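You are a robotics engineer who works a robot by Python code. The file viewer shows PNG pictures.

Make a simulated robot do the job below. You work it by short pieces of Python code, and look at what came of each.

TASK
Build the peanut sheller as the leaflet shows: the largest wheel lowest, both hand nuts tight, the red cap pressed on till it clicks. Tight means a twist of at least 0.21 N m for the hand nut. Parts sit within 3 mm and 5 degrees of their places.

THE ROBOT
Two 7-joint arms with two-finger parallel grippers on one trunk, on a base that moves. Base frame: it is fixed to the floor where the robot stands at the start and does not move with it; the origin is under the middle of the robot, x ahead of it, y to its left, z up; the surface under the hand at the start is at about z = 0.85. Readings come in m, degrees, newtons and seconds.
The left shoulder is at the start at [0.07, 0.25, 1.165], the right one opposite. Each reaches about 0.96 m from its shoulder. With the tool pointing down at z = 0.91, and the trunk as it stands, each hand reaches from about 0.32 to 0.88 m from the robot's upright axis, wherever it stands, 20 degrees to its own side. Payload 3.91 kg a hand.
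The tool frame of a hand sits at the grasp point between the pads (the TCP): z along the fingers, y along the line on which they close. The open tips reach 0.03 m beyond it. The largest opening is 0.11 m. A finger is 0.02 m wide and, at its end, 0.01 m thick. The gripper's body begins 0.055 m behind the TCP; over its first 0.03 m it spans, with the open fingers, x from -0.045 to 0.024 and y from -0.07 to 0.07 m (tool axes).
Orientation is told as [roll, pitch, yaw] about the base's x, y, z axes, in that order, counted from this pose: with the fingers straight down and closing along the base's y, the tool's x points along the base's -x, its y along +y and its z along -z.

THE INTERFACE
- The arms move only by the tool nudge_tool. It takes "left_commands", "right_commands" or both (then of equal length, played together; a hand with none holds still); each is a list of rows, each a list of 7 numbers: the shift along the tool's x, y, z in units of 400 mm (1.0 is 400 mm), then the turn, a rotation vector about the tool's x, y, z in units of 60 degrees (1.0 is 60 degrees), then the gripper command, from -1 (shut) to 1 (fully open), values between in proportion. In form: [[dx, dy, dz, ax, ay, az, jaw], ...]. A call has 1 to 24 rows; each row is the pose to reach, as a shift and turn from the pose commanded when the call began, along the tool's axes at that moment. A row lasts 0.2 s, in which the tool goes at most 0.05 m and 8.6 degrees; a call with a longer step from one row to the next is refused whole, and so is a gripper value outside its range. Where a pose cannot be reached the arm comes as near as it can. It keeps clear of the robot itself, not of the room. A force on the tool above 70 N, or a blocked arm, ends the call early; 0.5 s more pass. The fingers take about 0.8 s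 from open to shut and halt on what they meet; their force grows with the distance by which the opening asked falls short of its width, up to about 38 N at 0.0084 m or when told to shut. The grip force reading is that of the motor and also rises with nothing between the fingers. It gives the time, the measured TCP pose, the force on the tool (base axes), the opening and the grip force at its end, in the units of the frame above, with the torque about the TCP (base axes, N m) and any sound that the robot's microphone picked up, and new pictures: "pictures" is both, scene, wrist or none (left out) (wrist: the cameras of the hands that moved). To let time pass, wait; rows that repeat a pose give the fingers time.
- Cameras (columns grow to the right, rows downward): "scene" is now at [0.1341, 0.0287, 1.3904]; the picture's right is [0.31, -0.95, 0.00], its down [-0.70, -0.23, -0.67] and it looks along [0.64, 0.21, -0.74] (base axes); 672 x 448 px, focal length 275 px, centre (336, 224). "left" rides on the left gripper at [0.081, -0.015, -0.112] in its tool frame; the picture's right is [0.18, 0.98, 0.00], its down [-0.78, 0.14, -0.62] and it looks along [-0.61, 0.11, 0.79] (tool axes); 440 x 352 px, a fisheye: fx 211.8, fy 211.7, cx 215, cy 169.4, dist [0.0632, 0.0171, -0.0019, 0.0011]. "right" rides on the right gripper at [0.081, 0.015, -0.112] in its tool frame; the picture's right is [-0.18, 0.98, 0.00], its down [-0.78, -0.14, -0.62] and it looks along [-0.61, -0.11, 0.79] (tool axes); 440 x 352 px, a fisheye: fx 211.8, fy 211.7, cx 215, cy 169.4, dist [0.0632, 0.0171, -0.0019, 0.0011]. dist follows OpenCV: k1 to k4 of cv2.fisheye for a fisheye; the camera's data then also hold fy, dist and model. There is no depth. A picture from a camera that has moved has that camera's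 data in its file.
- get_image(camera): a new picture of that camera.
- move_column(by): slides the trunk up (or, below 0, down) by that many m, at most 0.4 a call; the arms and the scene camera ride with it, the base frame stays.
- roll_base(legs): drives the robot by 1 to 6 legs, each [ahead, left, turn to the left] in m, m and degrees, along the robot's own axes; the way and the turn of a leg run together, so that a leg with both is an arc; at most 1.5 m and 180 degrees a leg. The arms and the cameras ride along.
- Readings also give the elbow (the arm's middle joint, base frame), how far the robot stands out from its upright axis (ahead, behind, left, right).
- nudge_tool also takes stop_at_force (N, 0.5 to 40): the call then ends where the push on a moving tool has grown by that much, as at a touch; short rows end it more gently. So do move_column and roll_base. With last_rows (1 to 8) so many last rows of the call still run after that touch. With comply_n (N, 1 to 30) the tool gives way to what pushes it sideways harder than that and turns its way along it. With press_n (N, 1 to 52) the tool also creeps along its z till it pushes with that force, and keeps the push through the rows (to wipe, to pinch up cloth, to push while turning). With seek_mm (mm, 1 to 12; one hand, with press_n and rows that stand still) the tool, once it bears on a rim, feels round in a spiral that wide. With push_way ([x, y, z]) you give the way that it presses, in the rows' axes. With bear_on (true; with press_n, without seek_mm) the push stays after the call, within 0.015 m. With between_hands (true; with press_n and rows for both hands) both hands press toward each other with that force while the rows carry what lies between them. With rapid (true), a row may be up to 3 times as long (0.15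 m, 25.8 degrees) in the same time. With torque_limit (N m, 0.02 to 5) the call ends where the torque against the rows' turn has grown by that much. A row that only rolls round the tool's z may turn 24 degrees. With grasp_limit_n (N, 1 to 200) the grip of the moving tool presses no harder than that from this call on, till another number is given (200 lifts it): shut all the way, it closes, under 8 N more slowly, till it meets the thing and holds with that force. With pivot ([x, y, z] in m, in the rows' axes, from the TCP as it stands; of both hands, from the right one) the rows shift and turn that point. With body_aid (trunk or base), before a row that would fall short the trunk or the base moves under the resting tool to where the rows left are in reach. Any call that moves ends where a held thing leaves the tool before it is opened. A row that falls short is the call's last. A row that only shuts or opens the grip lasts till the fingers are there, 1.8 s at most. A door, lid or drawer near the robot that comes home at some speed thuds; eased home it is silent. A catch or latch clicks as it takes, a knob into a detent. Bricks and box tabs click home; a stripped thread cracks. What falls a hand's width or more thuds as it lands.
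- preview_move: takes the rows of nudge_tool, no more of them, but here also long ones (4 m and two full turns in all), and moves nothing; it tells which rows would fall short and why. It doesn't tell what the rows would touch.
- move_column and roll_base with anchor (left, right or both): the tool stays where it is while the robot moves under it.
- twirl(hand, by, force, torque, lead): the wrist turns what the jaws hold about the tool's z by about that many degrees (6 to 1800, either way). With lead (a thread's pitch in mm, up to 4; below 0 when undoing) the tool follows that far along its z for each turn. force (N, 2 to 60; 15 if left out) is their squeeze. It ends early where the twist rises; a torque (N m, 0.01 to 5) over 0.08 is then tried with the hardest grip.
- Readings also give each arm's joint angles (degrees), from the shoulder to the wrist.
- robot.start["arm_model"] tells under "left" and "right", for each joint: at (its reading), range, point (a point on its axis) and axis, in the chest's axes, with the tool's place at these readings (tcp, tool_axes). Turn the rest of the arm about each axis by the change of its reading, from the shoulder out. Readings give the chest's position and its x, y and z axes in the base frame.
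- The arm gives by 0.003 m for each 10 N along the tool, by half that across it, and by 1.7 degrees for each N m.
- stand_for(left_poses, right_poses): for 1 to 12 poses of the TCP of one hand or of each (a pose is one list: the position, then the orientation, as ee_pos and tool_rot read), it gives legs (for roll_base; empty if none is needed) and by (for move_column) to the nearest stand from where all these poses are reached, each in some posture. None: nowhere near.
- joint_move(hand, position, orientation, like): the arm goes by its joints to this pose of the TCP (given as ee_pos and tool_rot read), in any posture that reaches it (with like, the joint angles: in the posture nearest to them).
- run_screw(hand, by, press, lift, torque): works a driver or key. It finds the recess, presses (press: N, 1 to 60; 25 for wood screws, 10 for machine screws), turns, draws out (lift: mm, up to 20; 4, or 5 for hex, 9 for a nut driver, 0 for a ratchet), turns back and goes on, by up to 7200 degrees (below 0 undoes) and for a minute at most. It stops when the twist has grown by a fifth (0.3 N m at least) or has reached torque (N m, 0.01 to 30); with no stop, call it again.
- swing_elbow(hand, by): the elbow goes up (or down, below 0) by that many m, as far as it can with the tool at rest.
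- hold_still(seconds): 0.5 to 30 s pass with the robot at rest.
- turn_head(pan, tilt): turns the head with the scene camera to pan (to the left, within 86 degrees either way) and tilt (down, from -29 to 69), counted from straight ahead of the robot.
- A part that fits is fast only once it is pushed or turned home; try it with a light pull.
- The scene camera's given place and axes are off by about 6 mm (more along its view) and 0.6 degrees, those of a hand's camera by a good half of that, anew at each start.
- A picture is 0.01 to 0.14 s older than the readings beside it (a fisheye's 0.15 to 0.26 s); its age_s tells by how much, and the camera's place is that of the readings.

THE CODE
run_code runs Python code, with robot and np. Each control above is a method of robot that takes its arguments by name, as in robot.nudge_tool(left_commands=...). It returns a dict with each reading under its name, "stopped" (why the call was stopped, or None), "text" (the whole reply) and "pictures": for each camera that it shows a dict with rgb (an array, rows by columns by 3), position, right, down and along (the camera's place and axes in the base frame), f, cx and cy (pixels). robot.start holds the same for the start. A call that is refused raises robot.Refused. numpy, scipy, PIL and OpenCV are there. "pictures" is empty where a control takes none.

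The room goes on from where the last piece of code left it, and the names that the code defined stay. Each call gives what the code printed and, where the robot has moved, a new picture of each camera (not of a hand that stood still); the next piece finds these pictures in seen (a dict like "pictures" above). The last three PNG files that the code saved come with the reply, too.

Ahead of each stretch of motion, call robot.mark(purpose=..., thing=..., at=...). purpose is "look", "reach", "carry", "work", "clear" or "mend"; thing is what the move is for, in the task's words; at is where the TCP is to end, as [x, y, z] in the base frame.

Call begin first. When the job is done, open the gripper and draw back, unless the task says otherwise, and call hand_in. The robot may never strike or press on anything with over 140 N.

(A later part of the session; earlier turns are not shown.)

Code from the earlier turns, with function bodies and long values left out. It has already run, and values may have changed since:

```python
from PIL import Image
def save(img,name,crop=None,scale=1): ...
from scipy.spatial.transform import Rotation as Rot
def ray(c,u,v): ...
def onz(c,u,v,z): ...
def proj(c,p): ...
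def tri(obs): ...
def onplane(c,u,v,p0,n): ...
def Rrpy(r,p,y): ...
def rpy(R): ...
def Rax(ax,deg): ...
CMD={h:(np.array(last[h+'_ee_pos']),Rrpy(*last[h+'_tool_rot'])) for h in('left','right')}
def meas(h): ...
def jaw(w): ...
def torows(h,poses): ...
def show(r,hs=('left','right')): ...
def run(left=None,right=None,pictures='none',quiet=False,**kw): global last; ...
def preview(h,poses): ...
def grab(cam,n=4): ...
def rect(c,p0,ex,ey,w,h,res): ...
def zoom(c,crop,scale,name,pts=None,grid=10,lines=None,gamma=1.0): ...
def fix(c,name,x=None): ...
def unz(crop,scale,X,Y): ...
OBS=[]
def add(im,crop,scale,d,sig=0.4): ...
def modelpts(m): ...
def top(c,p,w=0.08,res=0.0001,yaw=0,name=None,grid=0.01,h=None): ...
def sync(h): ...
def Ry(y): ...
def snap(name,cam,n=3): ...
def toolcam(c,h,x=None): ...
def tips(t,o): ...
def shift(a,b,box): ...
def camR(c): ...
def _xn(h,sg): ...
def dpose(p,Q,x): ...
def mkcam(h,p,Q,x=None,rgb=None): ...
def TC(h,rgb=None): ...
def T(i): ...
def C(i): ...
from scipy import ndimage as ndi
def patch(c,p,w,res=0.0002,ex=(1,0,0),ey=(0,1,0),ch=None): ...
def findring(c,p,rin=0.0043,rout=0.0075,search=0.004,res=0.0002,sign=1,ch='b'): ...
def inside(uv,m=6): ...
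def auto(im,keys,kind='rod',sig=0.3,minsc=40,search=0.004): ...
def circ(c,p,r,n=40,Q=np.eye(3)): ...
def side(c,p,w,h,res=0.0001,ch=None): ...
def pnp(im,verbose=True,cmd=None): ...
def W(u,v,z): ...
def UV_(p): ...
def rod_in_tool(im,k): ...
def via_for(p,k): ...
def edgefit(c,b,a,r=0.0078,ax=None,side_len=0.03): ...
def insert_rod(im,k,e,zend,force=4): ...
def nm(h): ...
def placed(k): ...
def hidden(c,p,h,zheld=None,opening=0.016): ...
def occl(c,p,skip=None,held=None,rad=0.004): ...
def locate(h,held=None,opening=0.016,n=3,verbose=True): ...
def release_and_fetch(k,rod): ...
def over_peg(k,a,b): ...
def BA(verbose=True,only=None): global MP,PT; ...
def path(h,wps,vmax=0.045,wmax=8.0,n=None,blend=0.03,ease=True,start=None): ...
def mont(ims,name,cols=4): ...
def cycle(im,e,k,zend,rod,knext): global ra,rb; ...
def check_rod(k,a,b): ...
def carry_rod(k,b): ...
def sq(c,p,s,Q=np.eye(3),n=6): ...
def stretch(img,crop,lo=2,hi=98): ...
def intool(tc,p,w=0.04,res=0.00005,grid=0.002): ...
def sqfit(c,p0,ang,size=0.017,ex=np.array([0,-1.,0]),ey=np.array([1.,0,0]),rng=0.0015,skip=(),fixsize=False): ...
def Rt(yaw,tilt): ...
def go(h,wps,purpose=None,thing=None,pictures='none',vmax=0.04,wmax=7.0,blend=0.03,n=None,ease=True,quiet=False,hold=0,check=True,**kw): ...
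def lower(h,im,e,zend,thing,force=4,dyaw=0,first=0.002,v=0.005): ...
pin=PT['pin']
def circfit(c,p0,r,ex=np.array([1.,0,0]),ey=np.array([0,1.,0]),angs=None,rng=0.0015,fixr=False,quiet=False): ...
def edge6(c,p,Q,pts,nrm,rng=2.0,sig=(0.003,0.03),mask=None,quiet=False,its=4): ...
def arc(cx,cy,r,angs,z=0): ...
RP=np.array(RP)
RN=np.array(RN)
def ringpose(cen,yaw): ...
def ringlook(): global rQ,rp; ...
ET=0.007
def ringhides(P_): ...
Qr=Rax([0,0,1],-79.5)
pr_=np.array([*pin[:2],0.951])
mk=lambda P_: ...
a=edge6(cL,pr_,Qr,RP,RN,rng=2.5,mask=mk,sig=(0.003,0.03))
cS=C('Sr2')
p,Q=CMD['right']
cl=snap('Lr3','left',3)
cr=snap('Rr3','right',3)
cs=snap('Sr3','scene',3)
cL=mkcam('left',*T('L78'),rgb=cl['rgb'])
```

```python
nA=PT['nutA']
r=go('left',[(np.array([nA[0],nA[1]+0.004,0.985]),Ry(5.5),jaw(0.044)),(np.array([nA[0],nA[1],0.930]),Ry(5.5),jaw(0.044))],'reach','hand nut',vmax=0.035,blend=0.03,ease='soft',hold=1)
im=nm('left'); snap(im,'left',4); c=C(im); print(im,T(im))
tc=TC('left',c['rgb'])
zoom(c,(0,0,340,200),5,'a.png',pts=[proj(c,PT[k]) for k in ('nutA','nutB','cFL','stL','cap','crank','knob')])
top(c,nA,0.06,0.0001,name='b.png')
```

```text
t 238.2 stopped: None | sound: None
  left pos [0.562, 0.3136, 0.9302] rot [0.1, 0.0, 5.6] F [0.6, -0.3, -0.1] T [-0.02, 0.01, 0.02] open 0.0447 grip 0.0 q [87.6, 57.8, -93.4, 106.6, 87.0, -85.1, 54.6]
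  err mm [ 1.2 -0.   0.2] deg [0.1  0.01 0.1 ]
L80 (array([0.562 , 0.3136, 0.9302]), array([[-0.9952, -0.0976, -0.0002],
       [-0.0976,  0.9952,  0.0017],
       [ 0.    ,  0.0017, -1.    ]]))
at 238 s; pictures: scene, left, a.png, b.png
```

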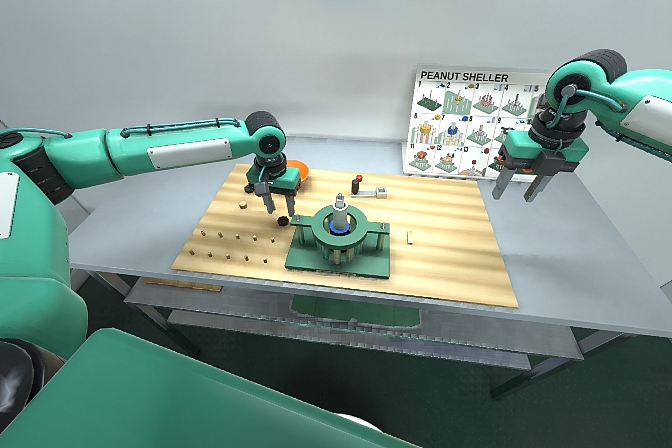

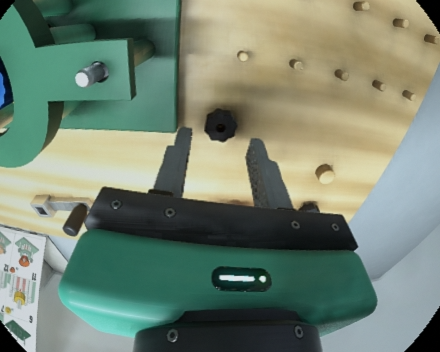

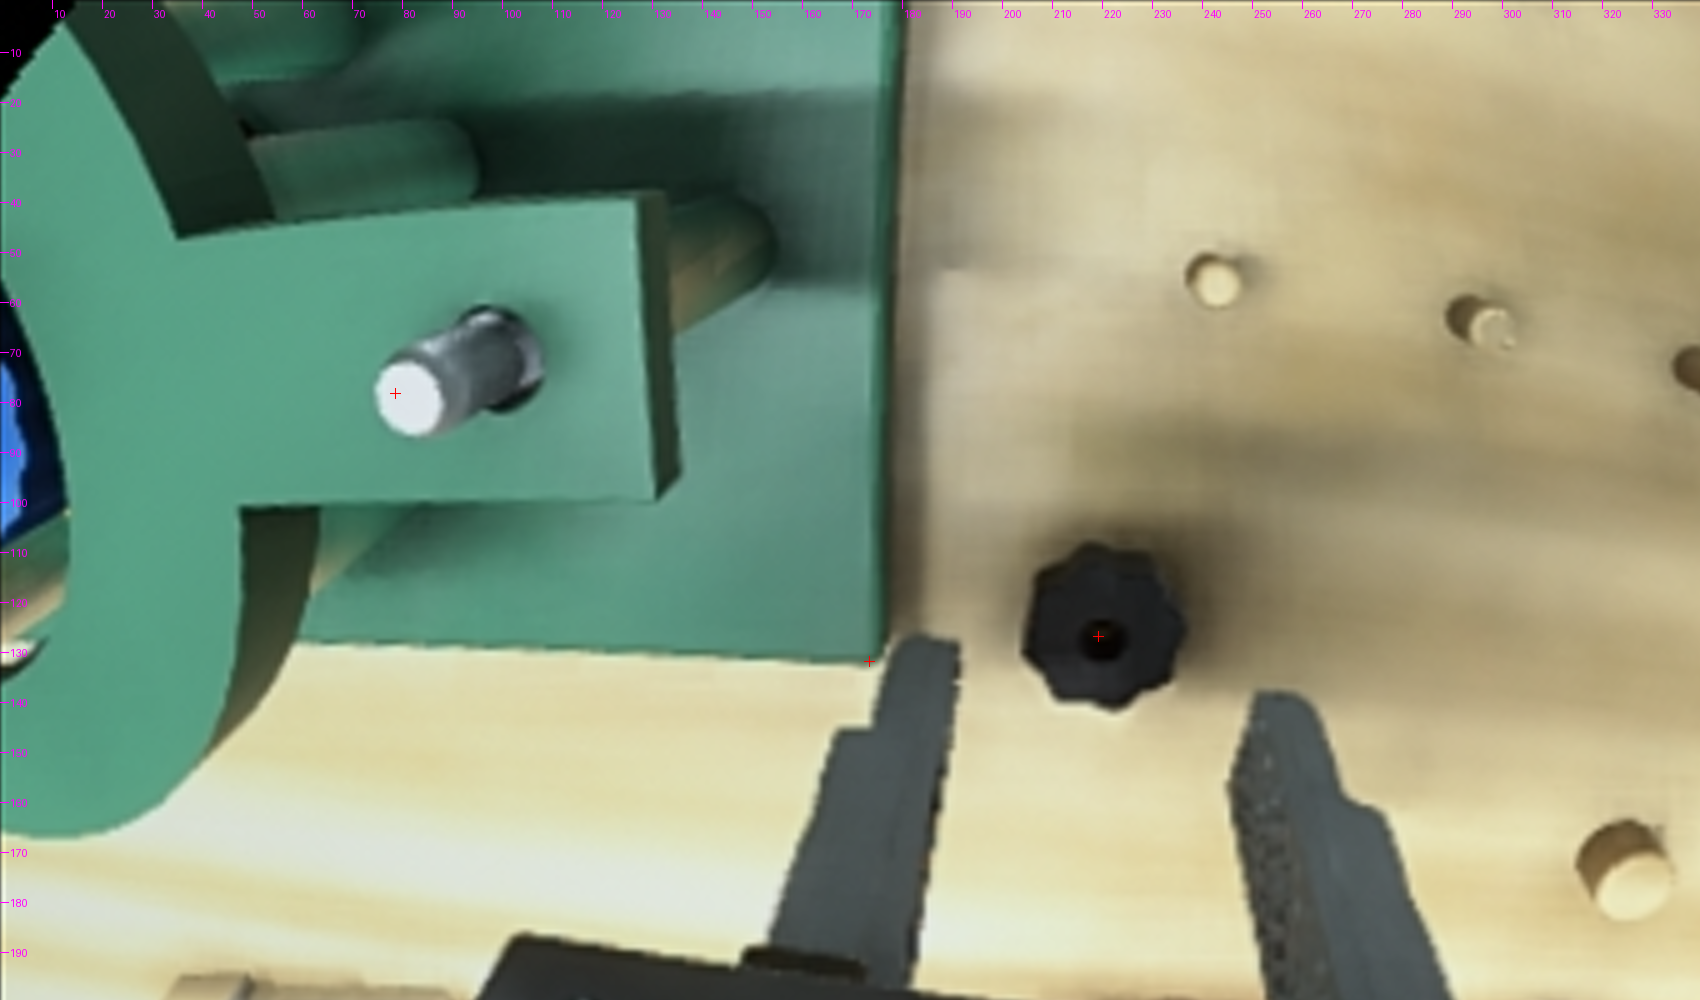

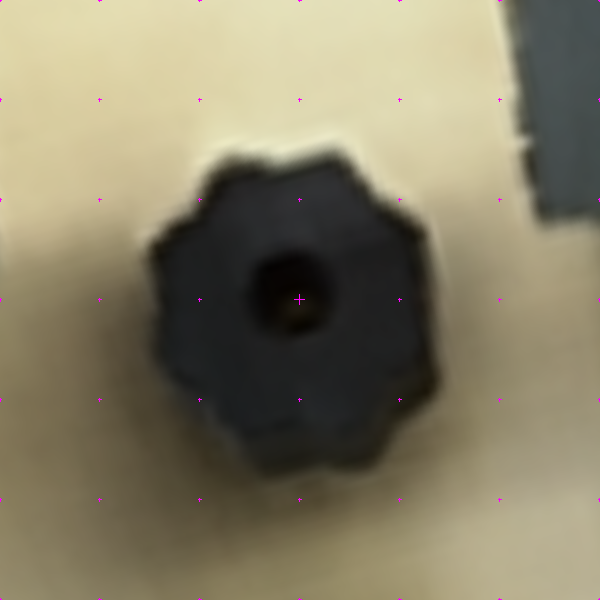

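```python
add(im,(0,0,340,200),5,{'stL':(410,398),'cFL':(869,662),'nutA':(1102,639)},0.4); pnp(im); c=C(im)
q,rr_=circfit(c,PT['stL'],0.0033); 
for z in (0.949,0.951,0.953): print(z,onz(c,*unz((0,0,340,200),5,495,358),z), [onz(c,*unz((0,0,340,200),5,X,Y),z) for X,Y in((637,199),(656,500),(178,240),(240,507))])
print('nut',onz(c,*unz((0,0,340,200),5,1102,639),0.8744))
g=dict(c); g['rgb']=stretch(c['rgb'],(206,112,233,138),1,80)
top(g,nA,0.05,0.00007,name='b.png')
zoom(c,(0,150,340,260),5,'a.png',pts=[proj(c,PT[k]) for k in ('nutA','nutB','cFL','stL','cap','crank','knob')])
```

```text
L80 n 3 rms 0.47 dev [-0.6 -0.6  0.8] [0.02 0.05 0.05] {} pose [0.5614 0.313  0.931 ] [0.12 0.04 5.65]
circle: n 30 rms 0.04 mm, centre [508.81 238.37 965.91] dia 6.15
0.949 [0.5097 0.2378 0.949 ] [array([0.493 , 0.2504, 0.949 ]), array([0.521 , 0.2553, 0.949 ]), array([0.5021, 0.201 , 0.949 ]), array([0.5304, 0.206 , 0.949 ])]
0.951 [0.5091 0.2388 0.951 ] [array([0.4927, 0.2511, 0.951 ]), array([0.5201, 0.2559, 0.951 ]), array([0.5016, 0.2027, 0.951 ]), array([0.5294, 0.2077, 0.951 ])]
0.953 [0.5084 0.2397 0.953 ] [array([0.4924, 0.2519, 0.953 ]), array([0.5193, 0.2565, 0.953 ]), array([0.5011, 0.2045, 0.953 ]), array([0.5283, 0.2093, 0.953 ])]
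nut [0.5608 0.3139 0.8744]
at 238 s; pictures: b.png, a.png
```

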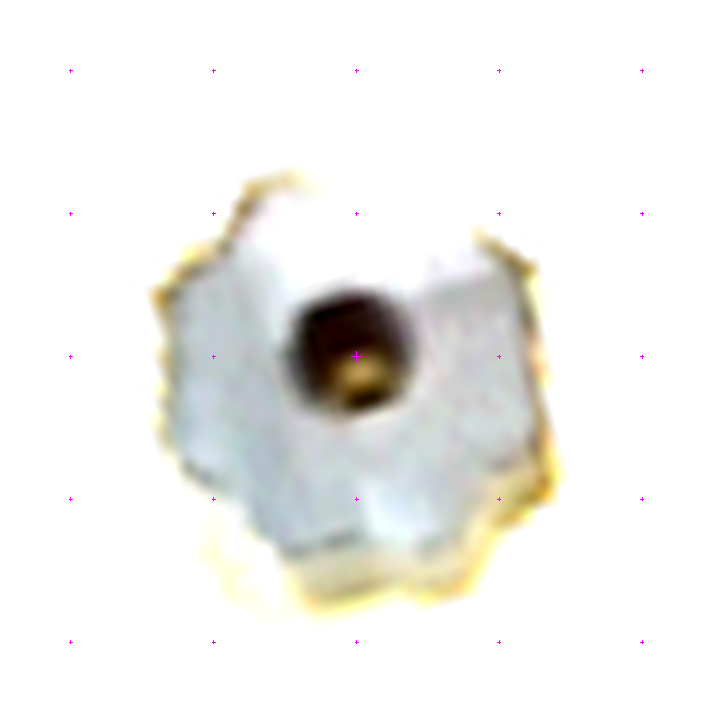

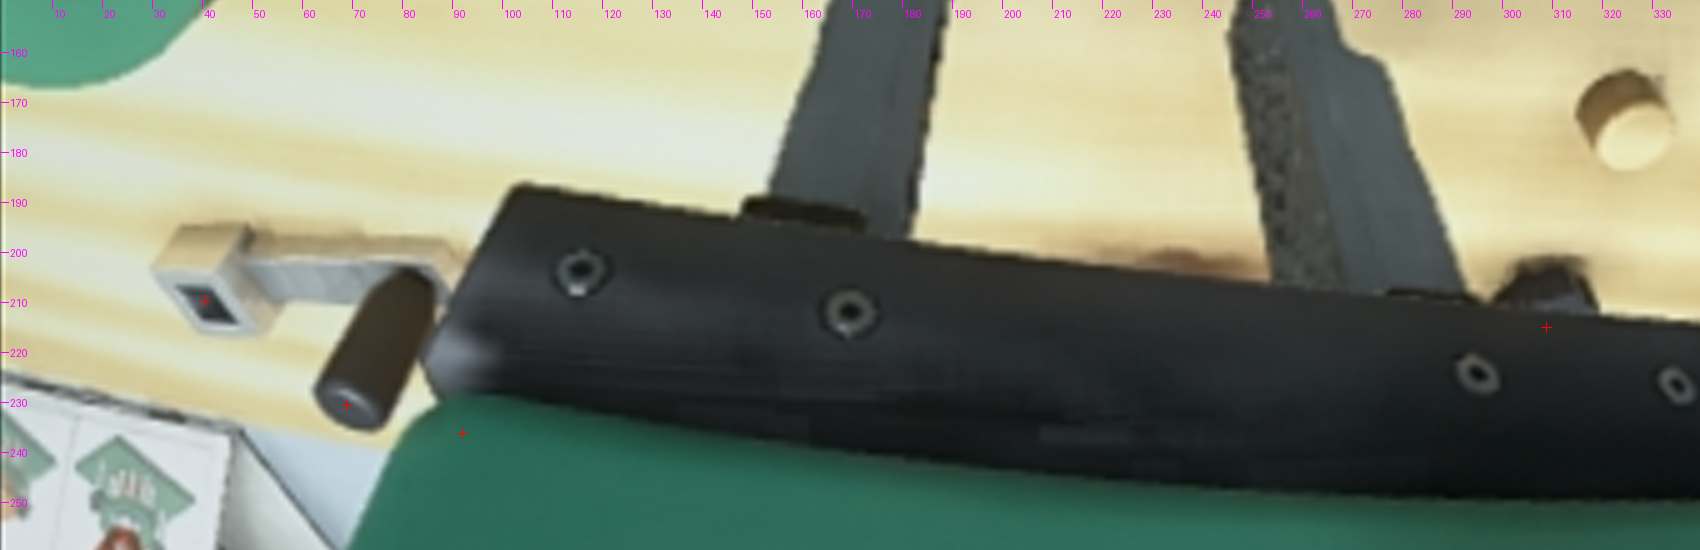

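```python
CMD['left']=T(im)
r=go('left',[(np.array([0.5608,0.3138,0.8915]),Ry(3.5),jaw(0.040))],'reach','hand nut',vmax=0.02,ease='soft')
p,Q=CMD['left']
r=run(left=[(p,Q,-1.0)],grasp_limit_n=25)
im=nm('left'); snap(im,'left',4); c=C(im); tc=TC('left',c['rgb'])
g=dict(tc); g['rgb']=stretch(c['rgb'],(205,125,240,160),1,85)
mont([zoom(g,(170,100,270,190),8,None,pts=[proj(tc,[0,0,0.0171])])],'a.png')
```

```text
t 239.9 stopped: None | sound: None
  left pos [0.5591, 0.3145, 0.8903] rot [0.1, 0.0, 3.5] F [-0.4, 0.6, -0.7] T [0.01, -0.02, -0.02] open 0.0399 grip 0.0 q [83.9, 57.3, -94.5, 105.6, 84.0, -81.6, 52.3]
  err mm [-1.7  0.7 -1.2] deg [ 0.1   0.01 -0.  ]
t 241.2 stopped: None | sound: None
  left pos [0.5603, 0.3135, 0.8902] rot [0.1, -0.1, 3.5] F [-0.2, -0.5, 1.0] T [-0.02, 0.03, 0.0] open 0.0268 grip 21.8 q [83.8, 57.3, -94.5, 105.7, 83.9, -81.5, 52.4]
at 241 s; pictures: scene, left, a.png
```

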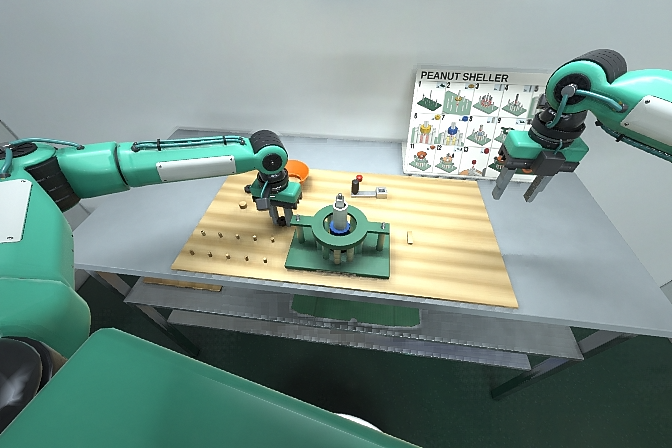

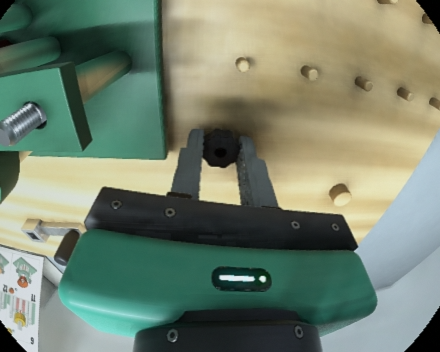

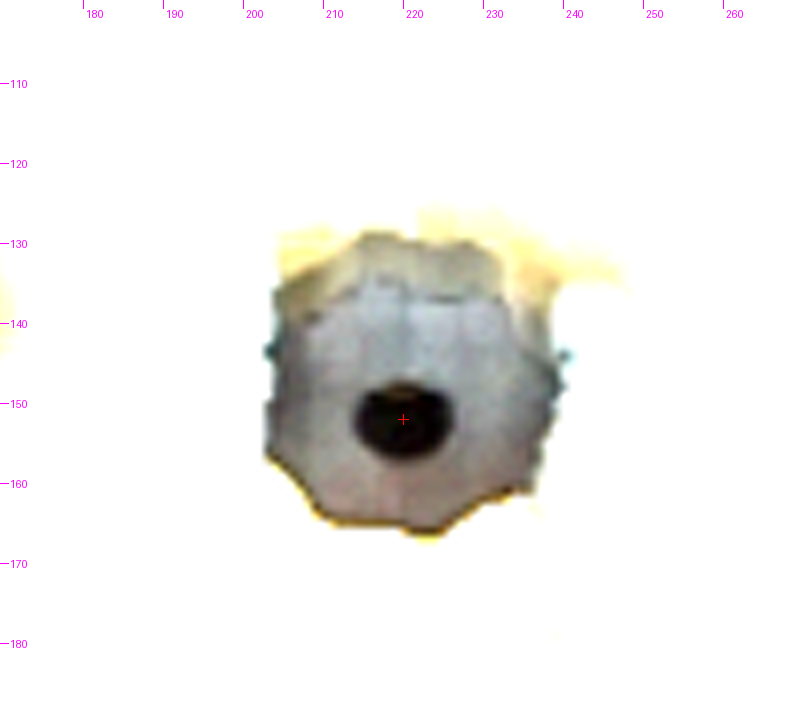

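```python
zoom(c,(0,40,340,260),5,'a.png',pts=[proj(c,PT[k]) for k in ('nutA','nutB','cFL','stL','cap','crank','knob')],gamma=0.7)
print([(o[0],round(o[2],1),round(o[3],1)) for o in OBS if o[1]=='nutA'])
ob=[(C(o[0]),o[2],o[3]) for o in OBS if o[1]=='nutA']
print(tri(ob))
```

```text
[('S1', 282.9, 219.4), ('L1', 130.3, 110.4), ('R0', 359.7, 53.7), ('R5', 318.0, 87.4), ('R9', 418.9, 41.4), ('L10', 200.6, 154.9), ('L43', 193.3, 48.3), ('L44', 189.4, 56.4), ('L63', np.float64(33.3), np.float64(63.7)), ('L78', np.float64(152.2), np.float64(92.6)), ('L80', 220.0, 127.4)]
(array([0.5608, 0.3136, 0.8744]), [array([-0.1,  0. ]), array([ 0.1, -0.1]), array([0.1, 0.1]), array([0., 0.]), array([-0. ,  0.1]), array([0.3, 0. ]), array([-0.4,  0.1]), array([-0.3,  0.1]), array([-0.1, -0.1]), array([ 0.2, -0. ]), array([-0.3, -0.1])])
at 241 s; pictures: a.png
```

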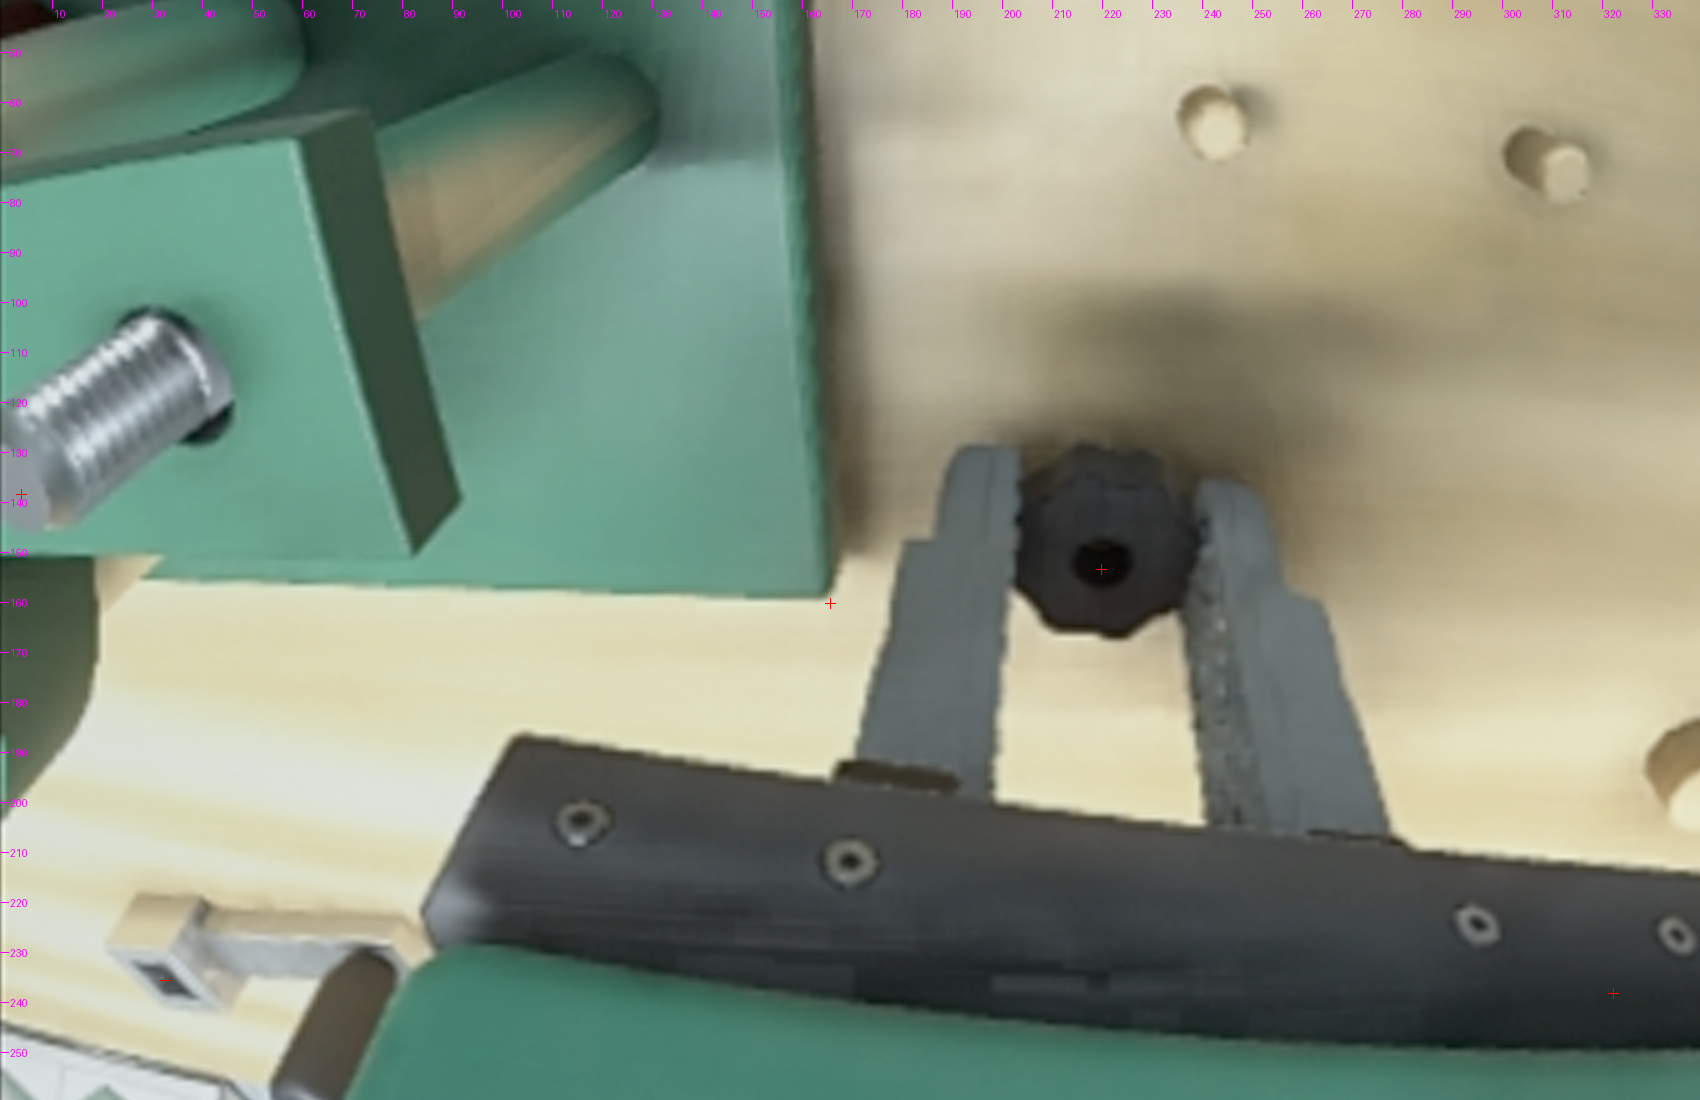

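```python
add(im,(0,40,340,260),5,{'cFL':(826,596),'crank':(161,977)},0.4); add(im,(0,40,340,260),5,{'stL':(16,484)},0.8); pnp(im); c=C(im)
pn=onz(c,220.0,152.1,0.8744); p,Q=T(im); NUT=Q.T@(pn-p); print(pn,NUT)
s=side(c,PT['stL']-[0,0,0.008],0.024,0.028,0.00003)
d=PT['stL']-c['position']; d[2]=0; d/=np.linalg.norm(d)
zs=np.arange(0.950,0.967,0.00005); out=[]
for a in (-60,-45,-30,0,30):
    e=Rax([0,0,1],a)@(-d)
    uv=proj(c,np.array([[*(PT['stL']+0.004*e)[:2],z] for z in zs])).T[::-1]
    pr=ndi.map_coordinates(c['rgb'].astype(float).mean(2),uv,order=3); pr-=ndi.gaussian_filter1d(pr,20)
    ps=np.arange(0.8,3,0.01)*1e-3; A=[abs((pr*np.hanning(len(pr))*np.exp(2j*np.pi*zs/x)).sum()) for x in ps]; print(a,ps[np.argmax(A)],max(A))
Image.fromarray(s).save('a.png')
```

```text
L81 n 3 rms 0.63 dev [0.5 0.7 0.4] [-0.02  0.02  0.01] {} pose [0.5608 0.3142 0.8906] [ 0.08 -0.08  3.51]
[0.5603 0.3141 0.8744] [ 0.0005 -0.0001  0.0162]
-60 0.0025900000000000016 108.73018143351932
-45 0.0023100000000000013 240.49317073037238
-30 0.0012600000000000005 542.3010709161729
0 0.0012900000000000006 566.0930024663595
30 0.0012300000000000004 1769.924816983126
at 241 s; pictures: a.png
```

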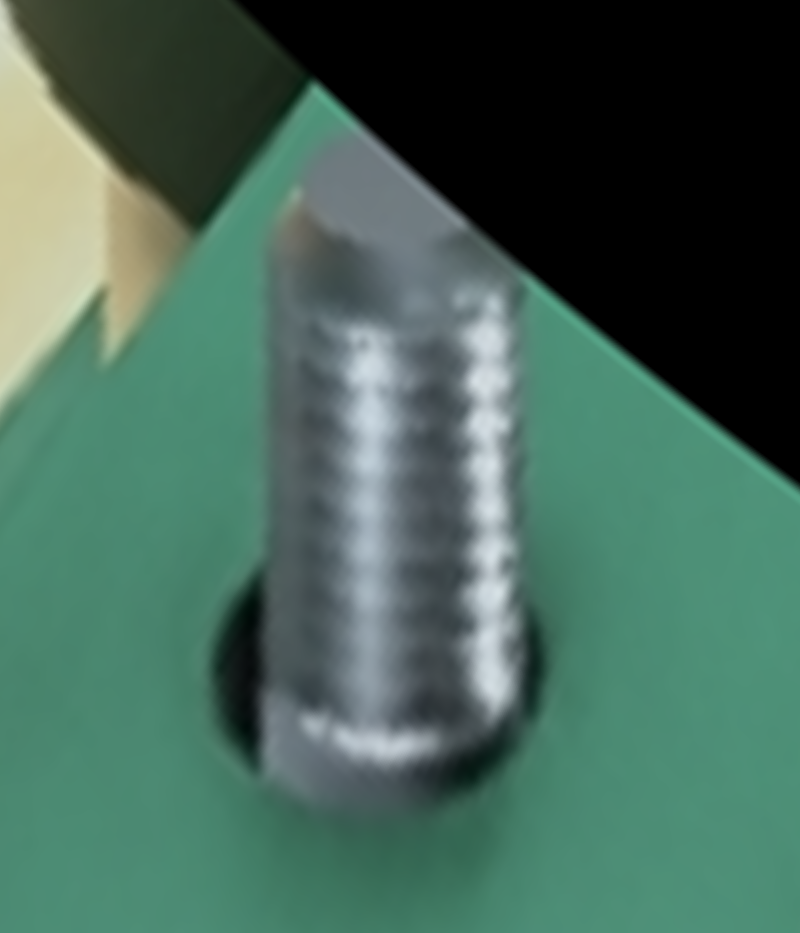

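```python
c80=C('L80'); c81=C('L81')
for k,a,b in (('eLN',(637,199),(298,140)),('eLF',(656,500),(413,554))):
    print(tri([(c80,*unz((0,0,340,200),5,*a)),(c81,*unz((0,40,340,260),5,*b))]))
for k,a in (('eLN',(637,199)),('eLF',(656,500)),('jLN',(178,240)),('jLF',(240,507))): PT[k]=onz(c80,*unz((0,0,340,200),5,*a),0.951)
stL=np.array([0.5088,0.2384,0.9659])
CMD['left']=T(im); p,Q=CMD['left']; Qn=Ry(10)
t=stL-Qn@[NUT[0],NUT[1],0]; t[2]=1.006
r=go('left',[(np.array([p[0]-0.004,p[1]-0.004,1.0]),Ry(6),None),(np.array([t[0]+0.012,t[1]+0.018,1.022]),Qn,None),(t,Qn,None)],'carry','hand nut',vmax=0.035,blend=0.025,ease='soft',hold=1)
im=nm('left'); snap(im,'left',4); c=C(im); print(im,T(im))
zoom(c,(40,20,340,220),5,'a.png',pts=[proj(c,PT[k]) for k in ('eLN','eLF','jLN','jLF','cFL','stL','nutB','pin','cNL')],gamma=0.7)
```

```text
(array([0.4925, 0.2523, 0.9539]), [array([0.1, 0.4]), array([-0.3, -0.6])])
(array([0.5192, 0.2563, 0.9529]), [array([-0.3, -0.3]), array([0.4, 0.4])])
t 243.5 stopped: None | sound: None
  left pos [0.5086, 0.2394, 1.0073] rot [-0.2, 0.1, 9.8] F [0.0, 0.1, -0.9] T [0.0, 0.01, 0.01] open 0.0268 grip 21.9 q [94.3, 53.9, -89.6, 117.2, 94.0, -92.1, 73.3]
  err mm [-0.7  0.8  1.3] deg [-0.21  0.06 -0.2 ]
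L82 (array([0.5086, 0.2394, 1.0073]), array([[-0.9854, -0.1702, -0.0011],
       [-0.1702,  0.9854, -0.0037],
       [ 0.0017, -0.0035, -1.    ]]))
at 244 s; pictures: scene, left, a.png
```

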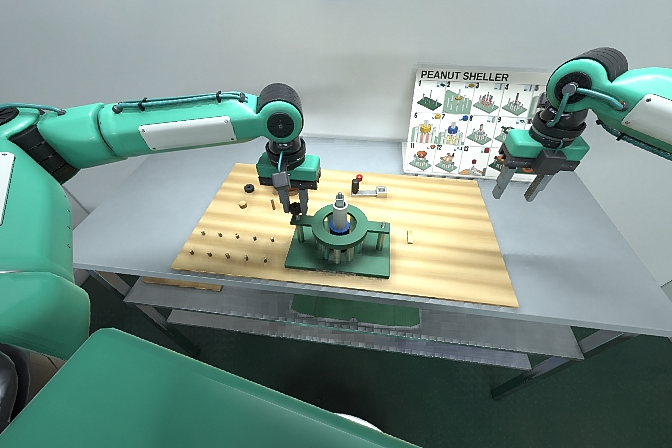

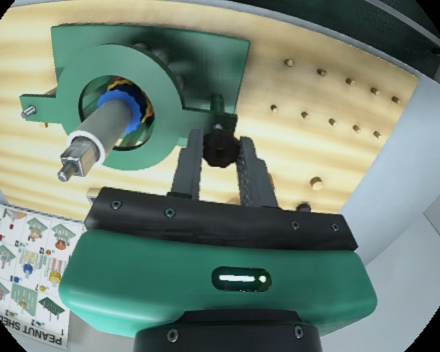

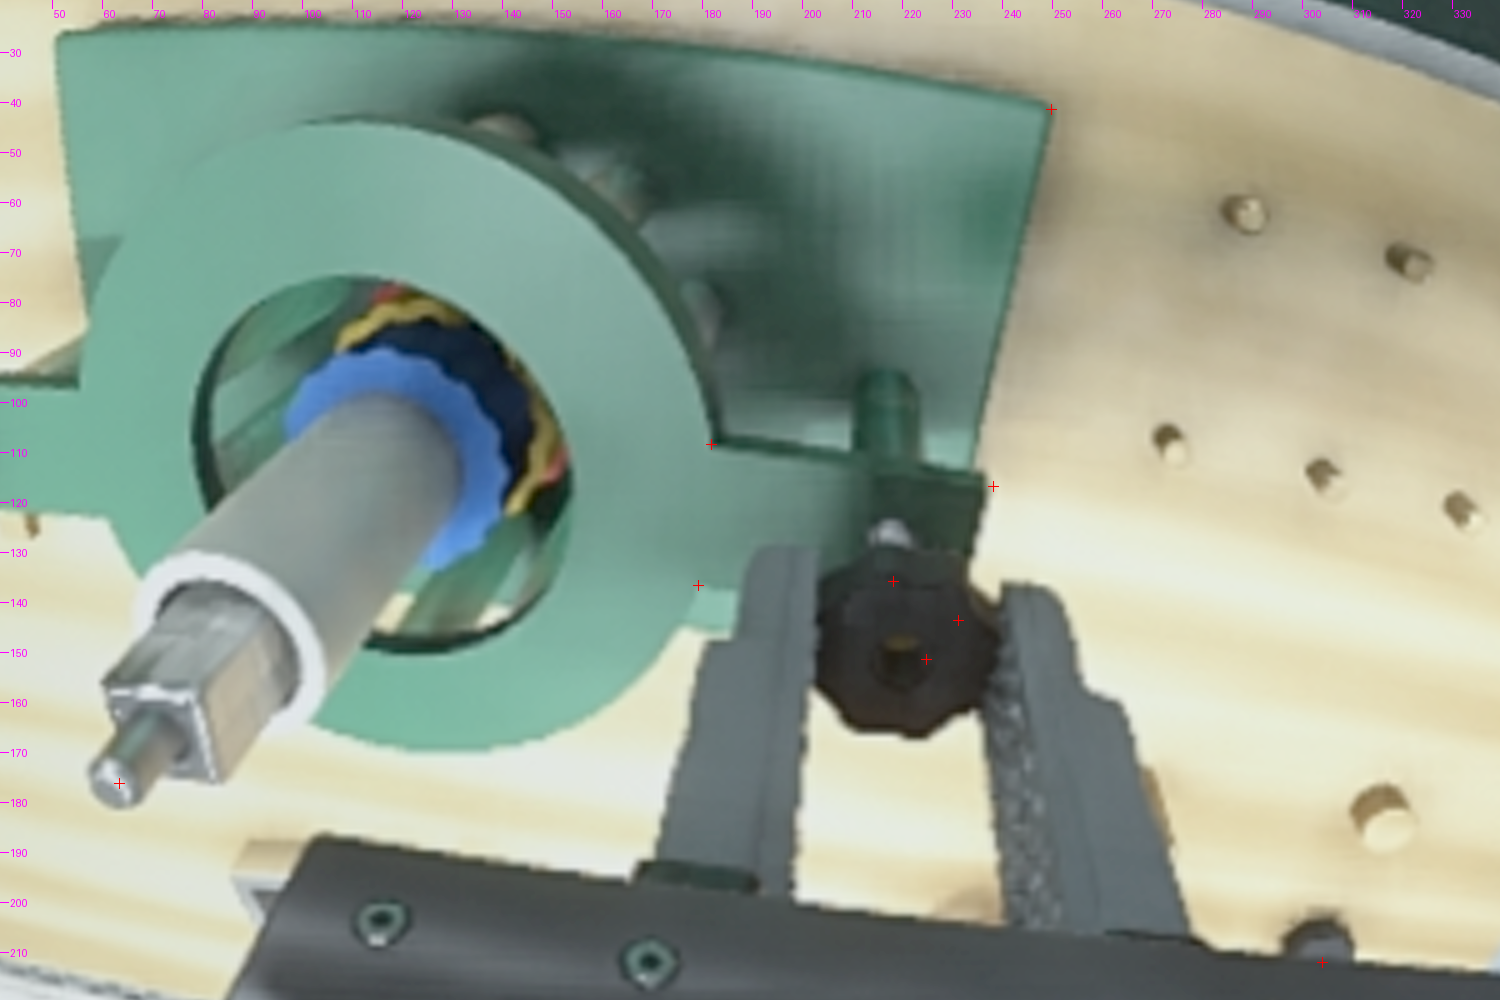

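```python
mont([zoom(c,(10,90,60,140),12,None,pts=[proj(c,PT['stR'])]),zoom(c,(45,145,95,195),12,None,pts=[proj(c,PT['pin'])]),zoom(c,(195,100,245,150),12,None,pts=[proj(c,PT['stL'])],gamma=0.6),
      zoom(c,(35,10,85,60),12,None,pts=[proj(c,PT['cNR'])]),zoom(c,(220,20,270,70),12,None,pts=[proj(c,PT['cNL'])])],'a.png',3)
```

```text
at 244 s; pictures: a.png
```

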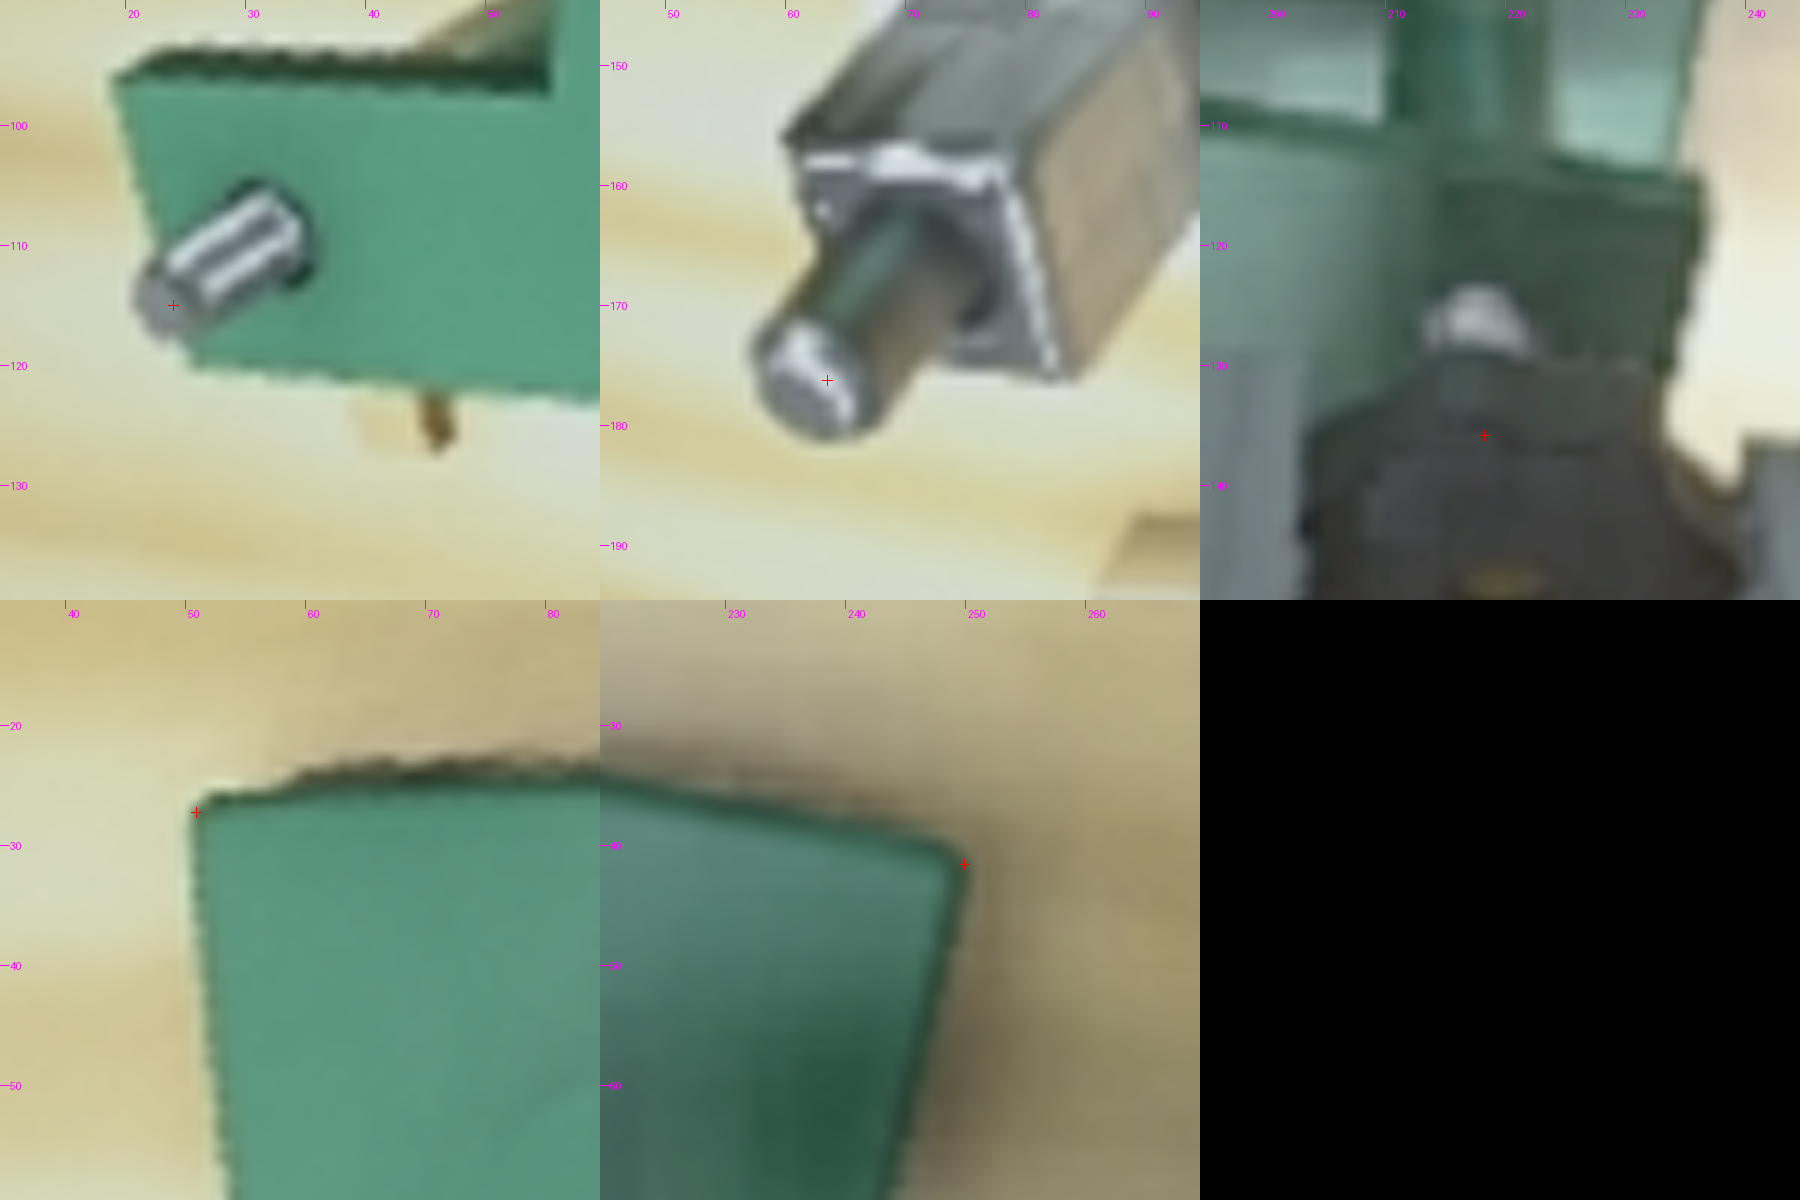

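```python
for k,u,v,s in (('stR',23.3,115.0,0.4),('pin',62.0,177.2,0.5),('cNR',50.8,26.6,0.5),('cNL',249.7,41.0,0.5)): OBS.append((im,k,u,v,s))
pnp(im); c=C(im)
def mk(P_):
    uv=proj(c,P_)
    if hidden(c,P_,'left',opening=0.027) or np.linalg.norm(uv-[220,147])<24: return True
    L=proj(c,np.array([[*pin[:2],z] for z in np.linspace(0.952,1.04,30)])); return np.linalg.norm(L-uv,axis=1).min()<21
a=edge6(c,pr_,Qr,RP,RN,rng=1.5,mask=mk,sig=(0.003,0.03)); print(a[0],Rot.from_matrix(a[1]).as_euler('xyz',degrees=True))
a=edge6(c,*a,RP,RN,rng=1.0,mask=mk,sig=(0.003,0.03)); print(a[0],Rot.from_matrix(a[1]).as_euler('xyz',degrees=True)); RINGP=a
p,Q=T(im); print('nut bottom',p+Q@[NUT[0],NUT[1],0.0314],'stud',stL)
zoom(c,(10,30,250,180),7,'a.png',pts=[proj(c,a[0]+a[1]@q) for q in RP if not mk(a[0]+a[1]@q)],lines=[circ(c,np.array([*stL[:2],0.9515]),0.004),circ(c,stL,0.0031)],gamma=0.7)
print(tri([(c80,*unz((0,0,340,200),5,637,199)),(c81,*unz((0,40,340,260),5,298,140)),(c,236.8,116.6)]))
```

```text
L82 n 4 rms 0.54 dev [ 0.3  0.2 -0.8] [0.03 0.03 0.02] {} pose [0.5089 0.2396 1.0065] [-0.16  0.13  9.82]
edge fit n 104 rms 0.41 px; shift [ 0.61 -0.11  0.16] [-0.11  0.1  -0.14]
[0.5266 0.145  0.9512] [ -0.1208  -0.0884 -79.6412]
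edge fit n 103 rms 0.29 px; shift [-0.02  0.03  0.06] [0.04 0.08 0.07]
[0.5266 0.145  0.9512] [ -0.1913  -0.0315 -79.5714]
nut bottom [0.5084 0.2393 0.9751] stud [0.5088 0.2384 0.9659]
(array([0.4932, 0.2503, 0.9504]), [array([-1.5,  0.6]), array([ 1.5, -1.7]), array([0.2, 0.2])])
at 244 s; pictures: a.png
```

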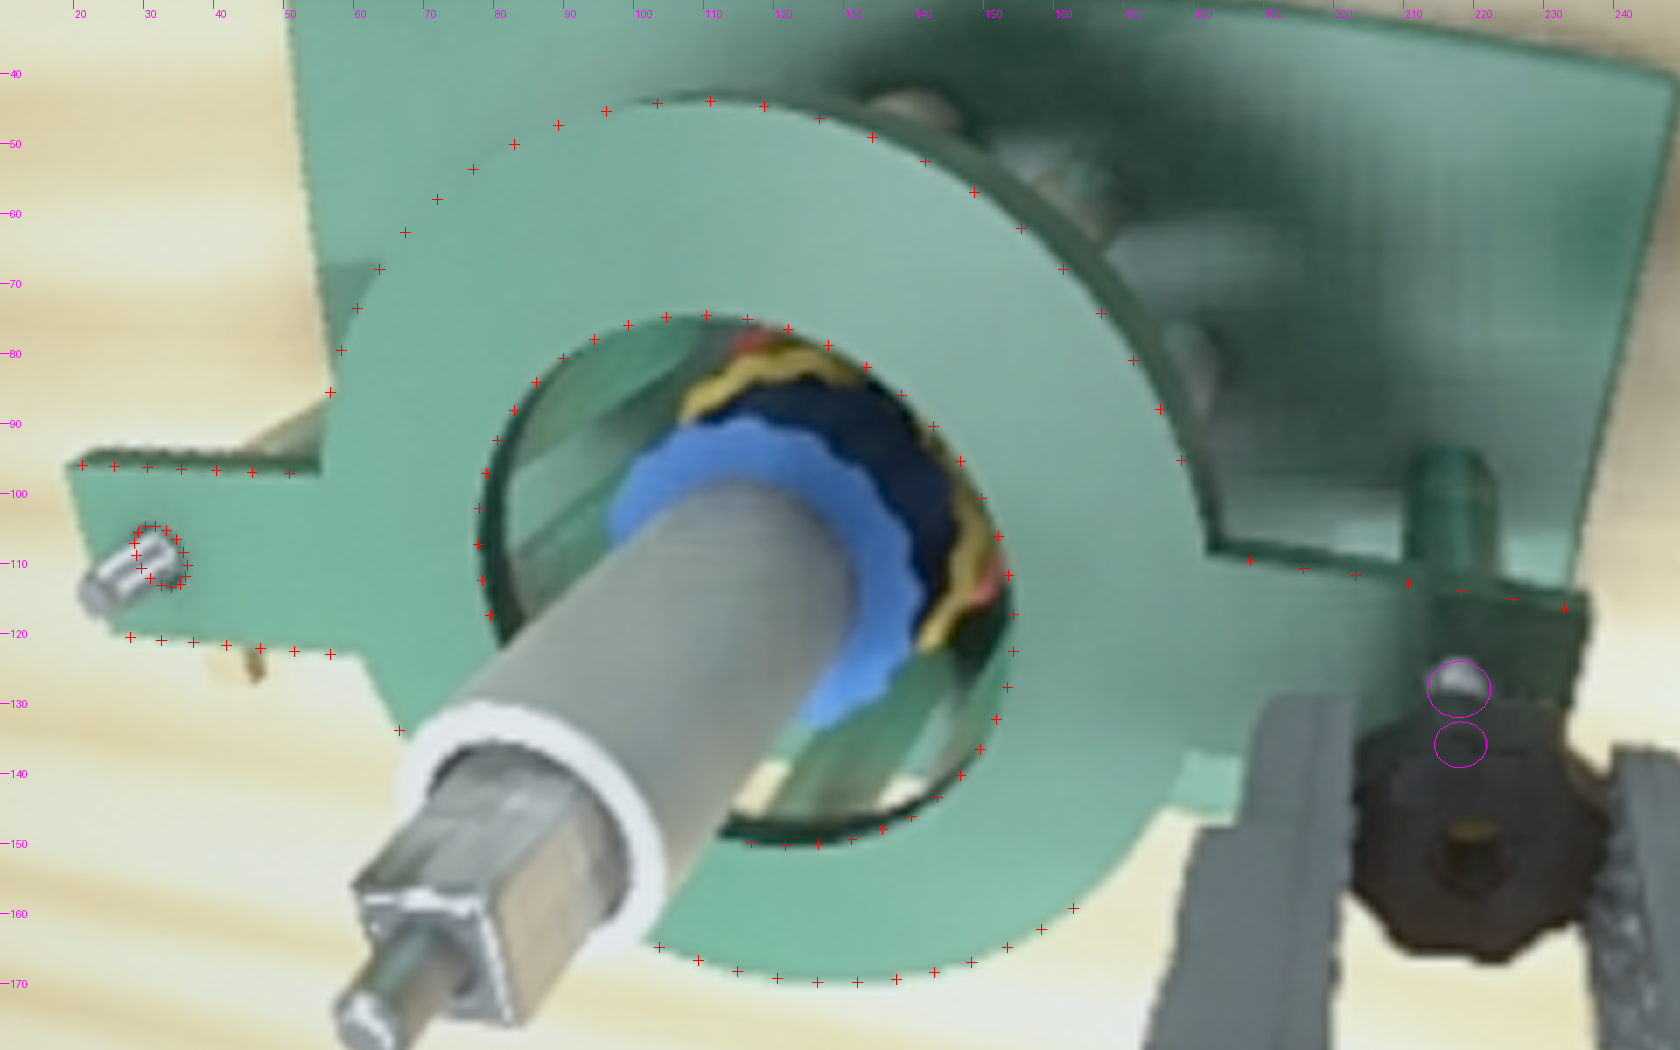

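```python
r=lower('left',im,[-0.0002,0.0007,0],0.984,'hand nut',force=5,v=0.003)
im=nm('left'); snap(im,'left',4); c=C(im); print(im,T(im))
zoom(c,(10,30,290,200),6,'a.png',pts=[proj(c,PT[k]) for k in ('stR','cNR','cNL','pin','stL')],gamma=0.7)
cs=snap('Sn1','scene',4); zoom(cs,(270,185,330,245),14,'b.png',gamma=0.7)
```

```text
t 245.8 stopped: stopped in row 9 (left hand): the force on the tool changed by as much as was asked; the commanded pose now lies on the row's line, as far along as the tool got | sound: None
  left pos [0.5101, 0.2366, 0.9893] rot [-0.2, 0.2, 9.8] F [-0.9, 0.4, -0.3] T [-0.07, 0.03, -0.01] open 0.0268 grip 21.4 q [92.5, 53.8, -90.2, 117.3, 92.2, -90.8, 73.4]
L83 (array([0.5101, 0.2366, 0.9893]), array([[-0.9854, -0.1702, -0.0028],
       [-0.1702,  0.9854, -0.004 ],
       [ 0.0035, -0.0035, -1.    ]]))
at 246 s; pictures: scene, left, a.png, b.png
```

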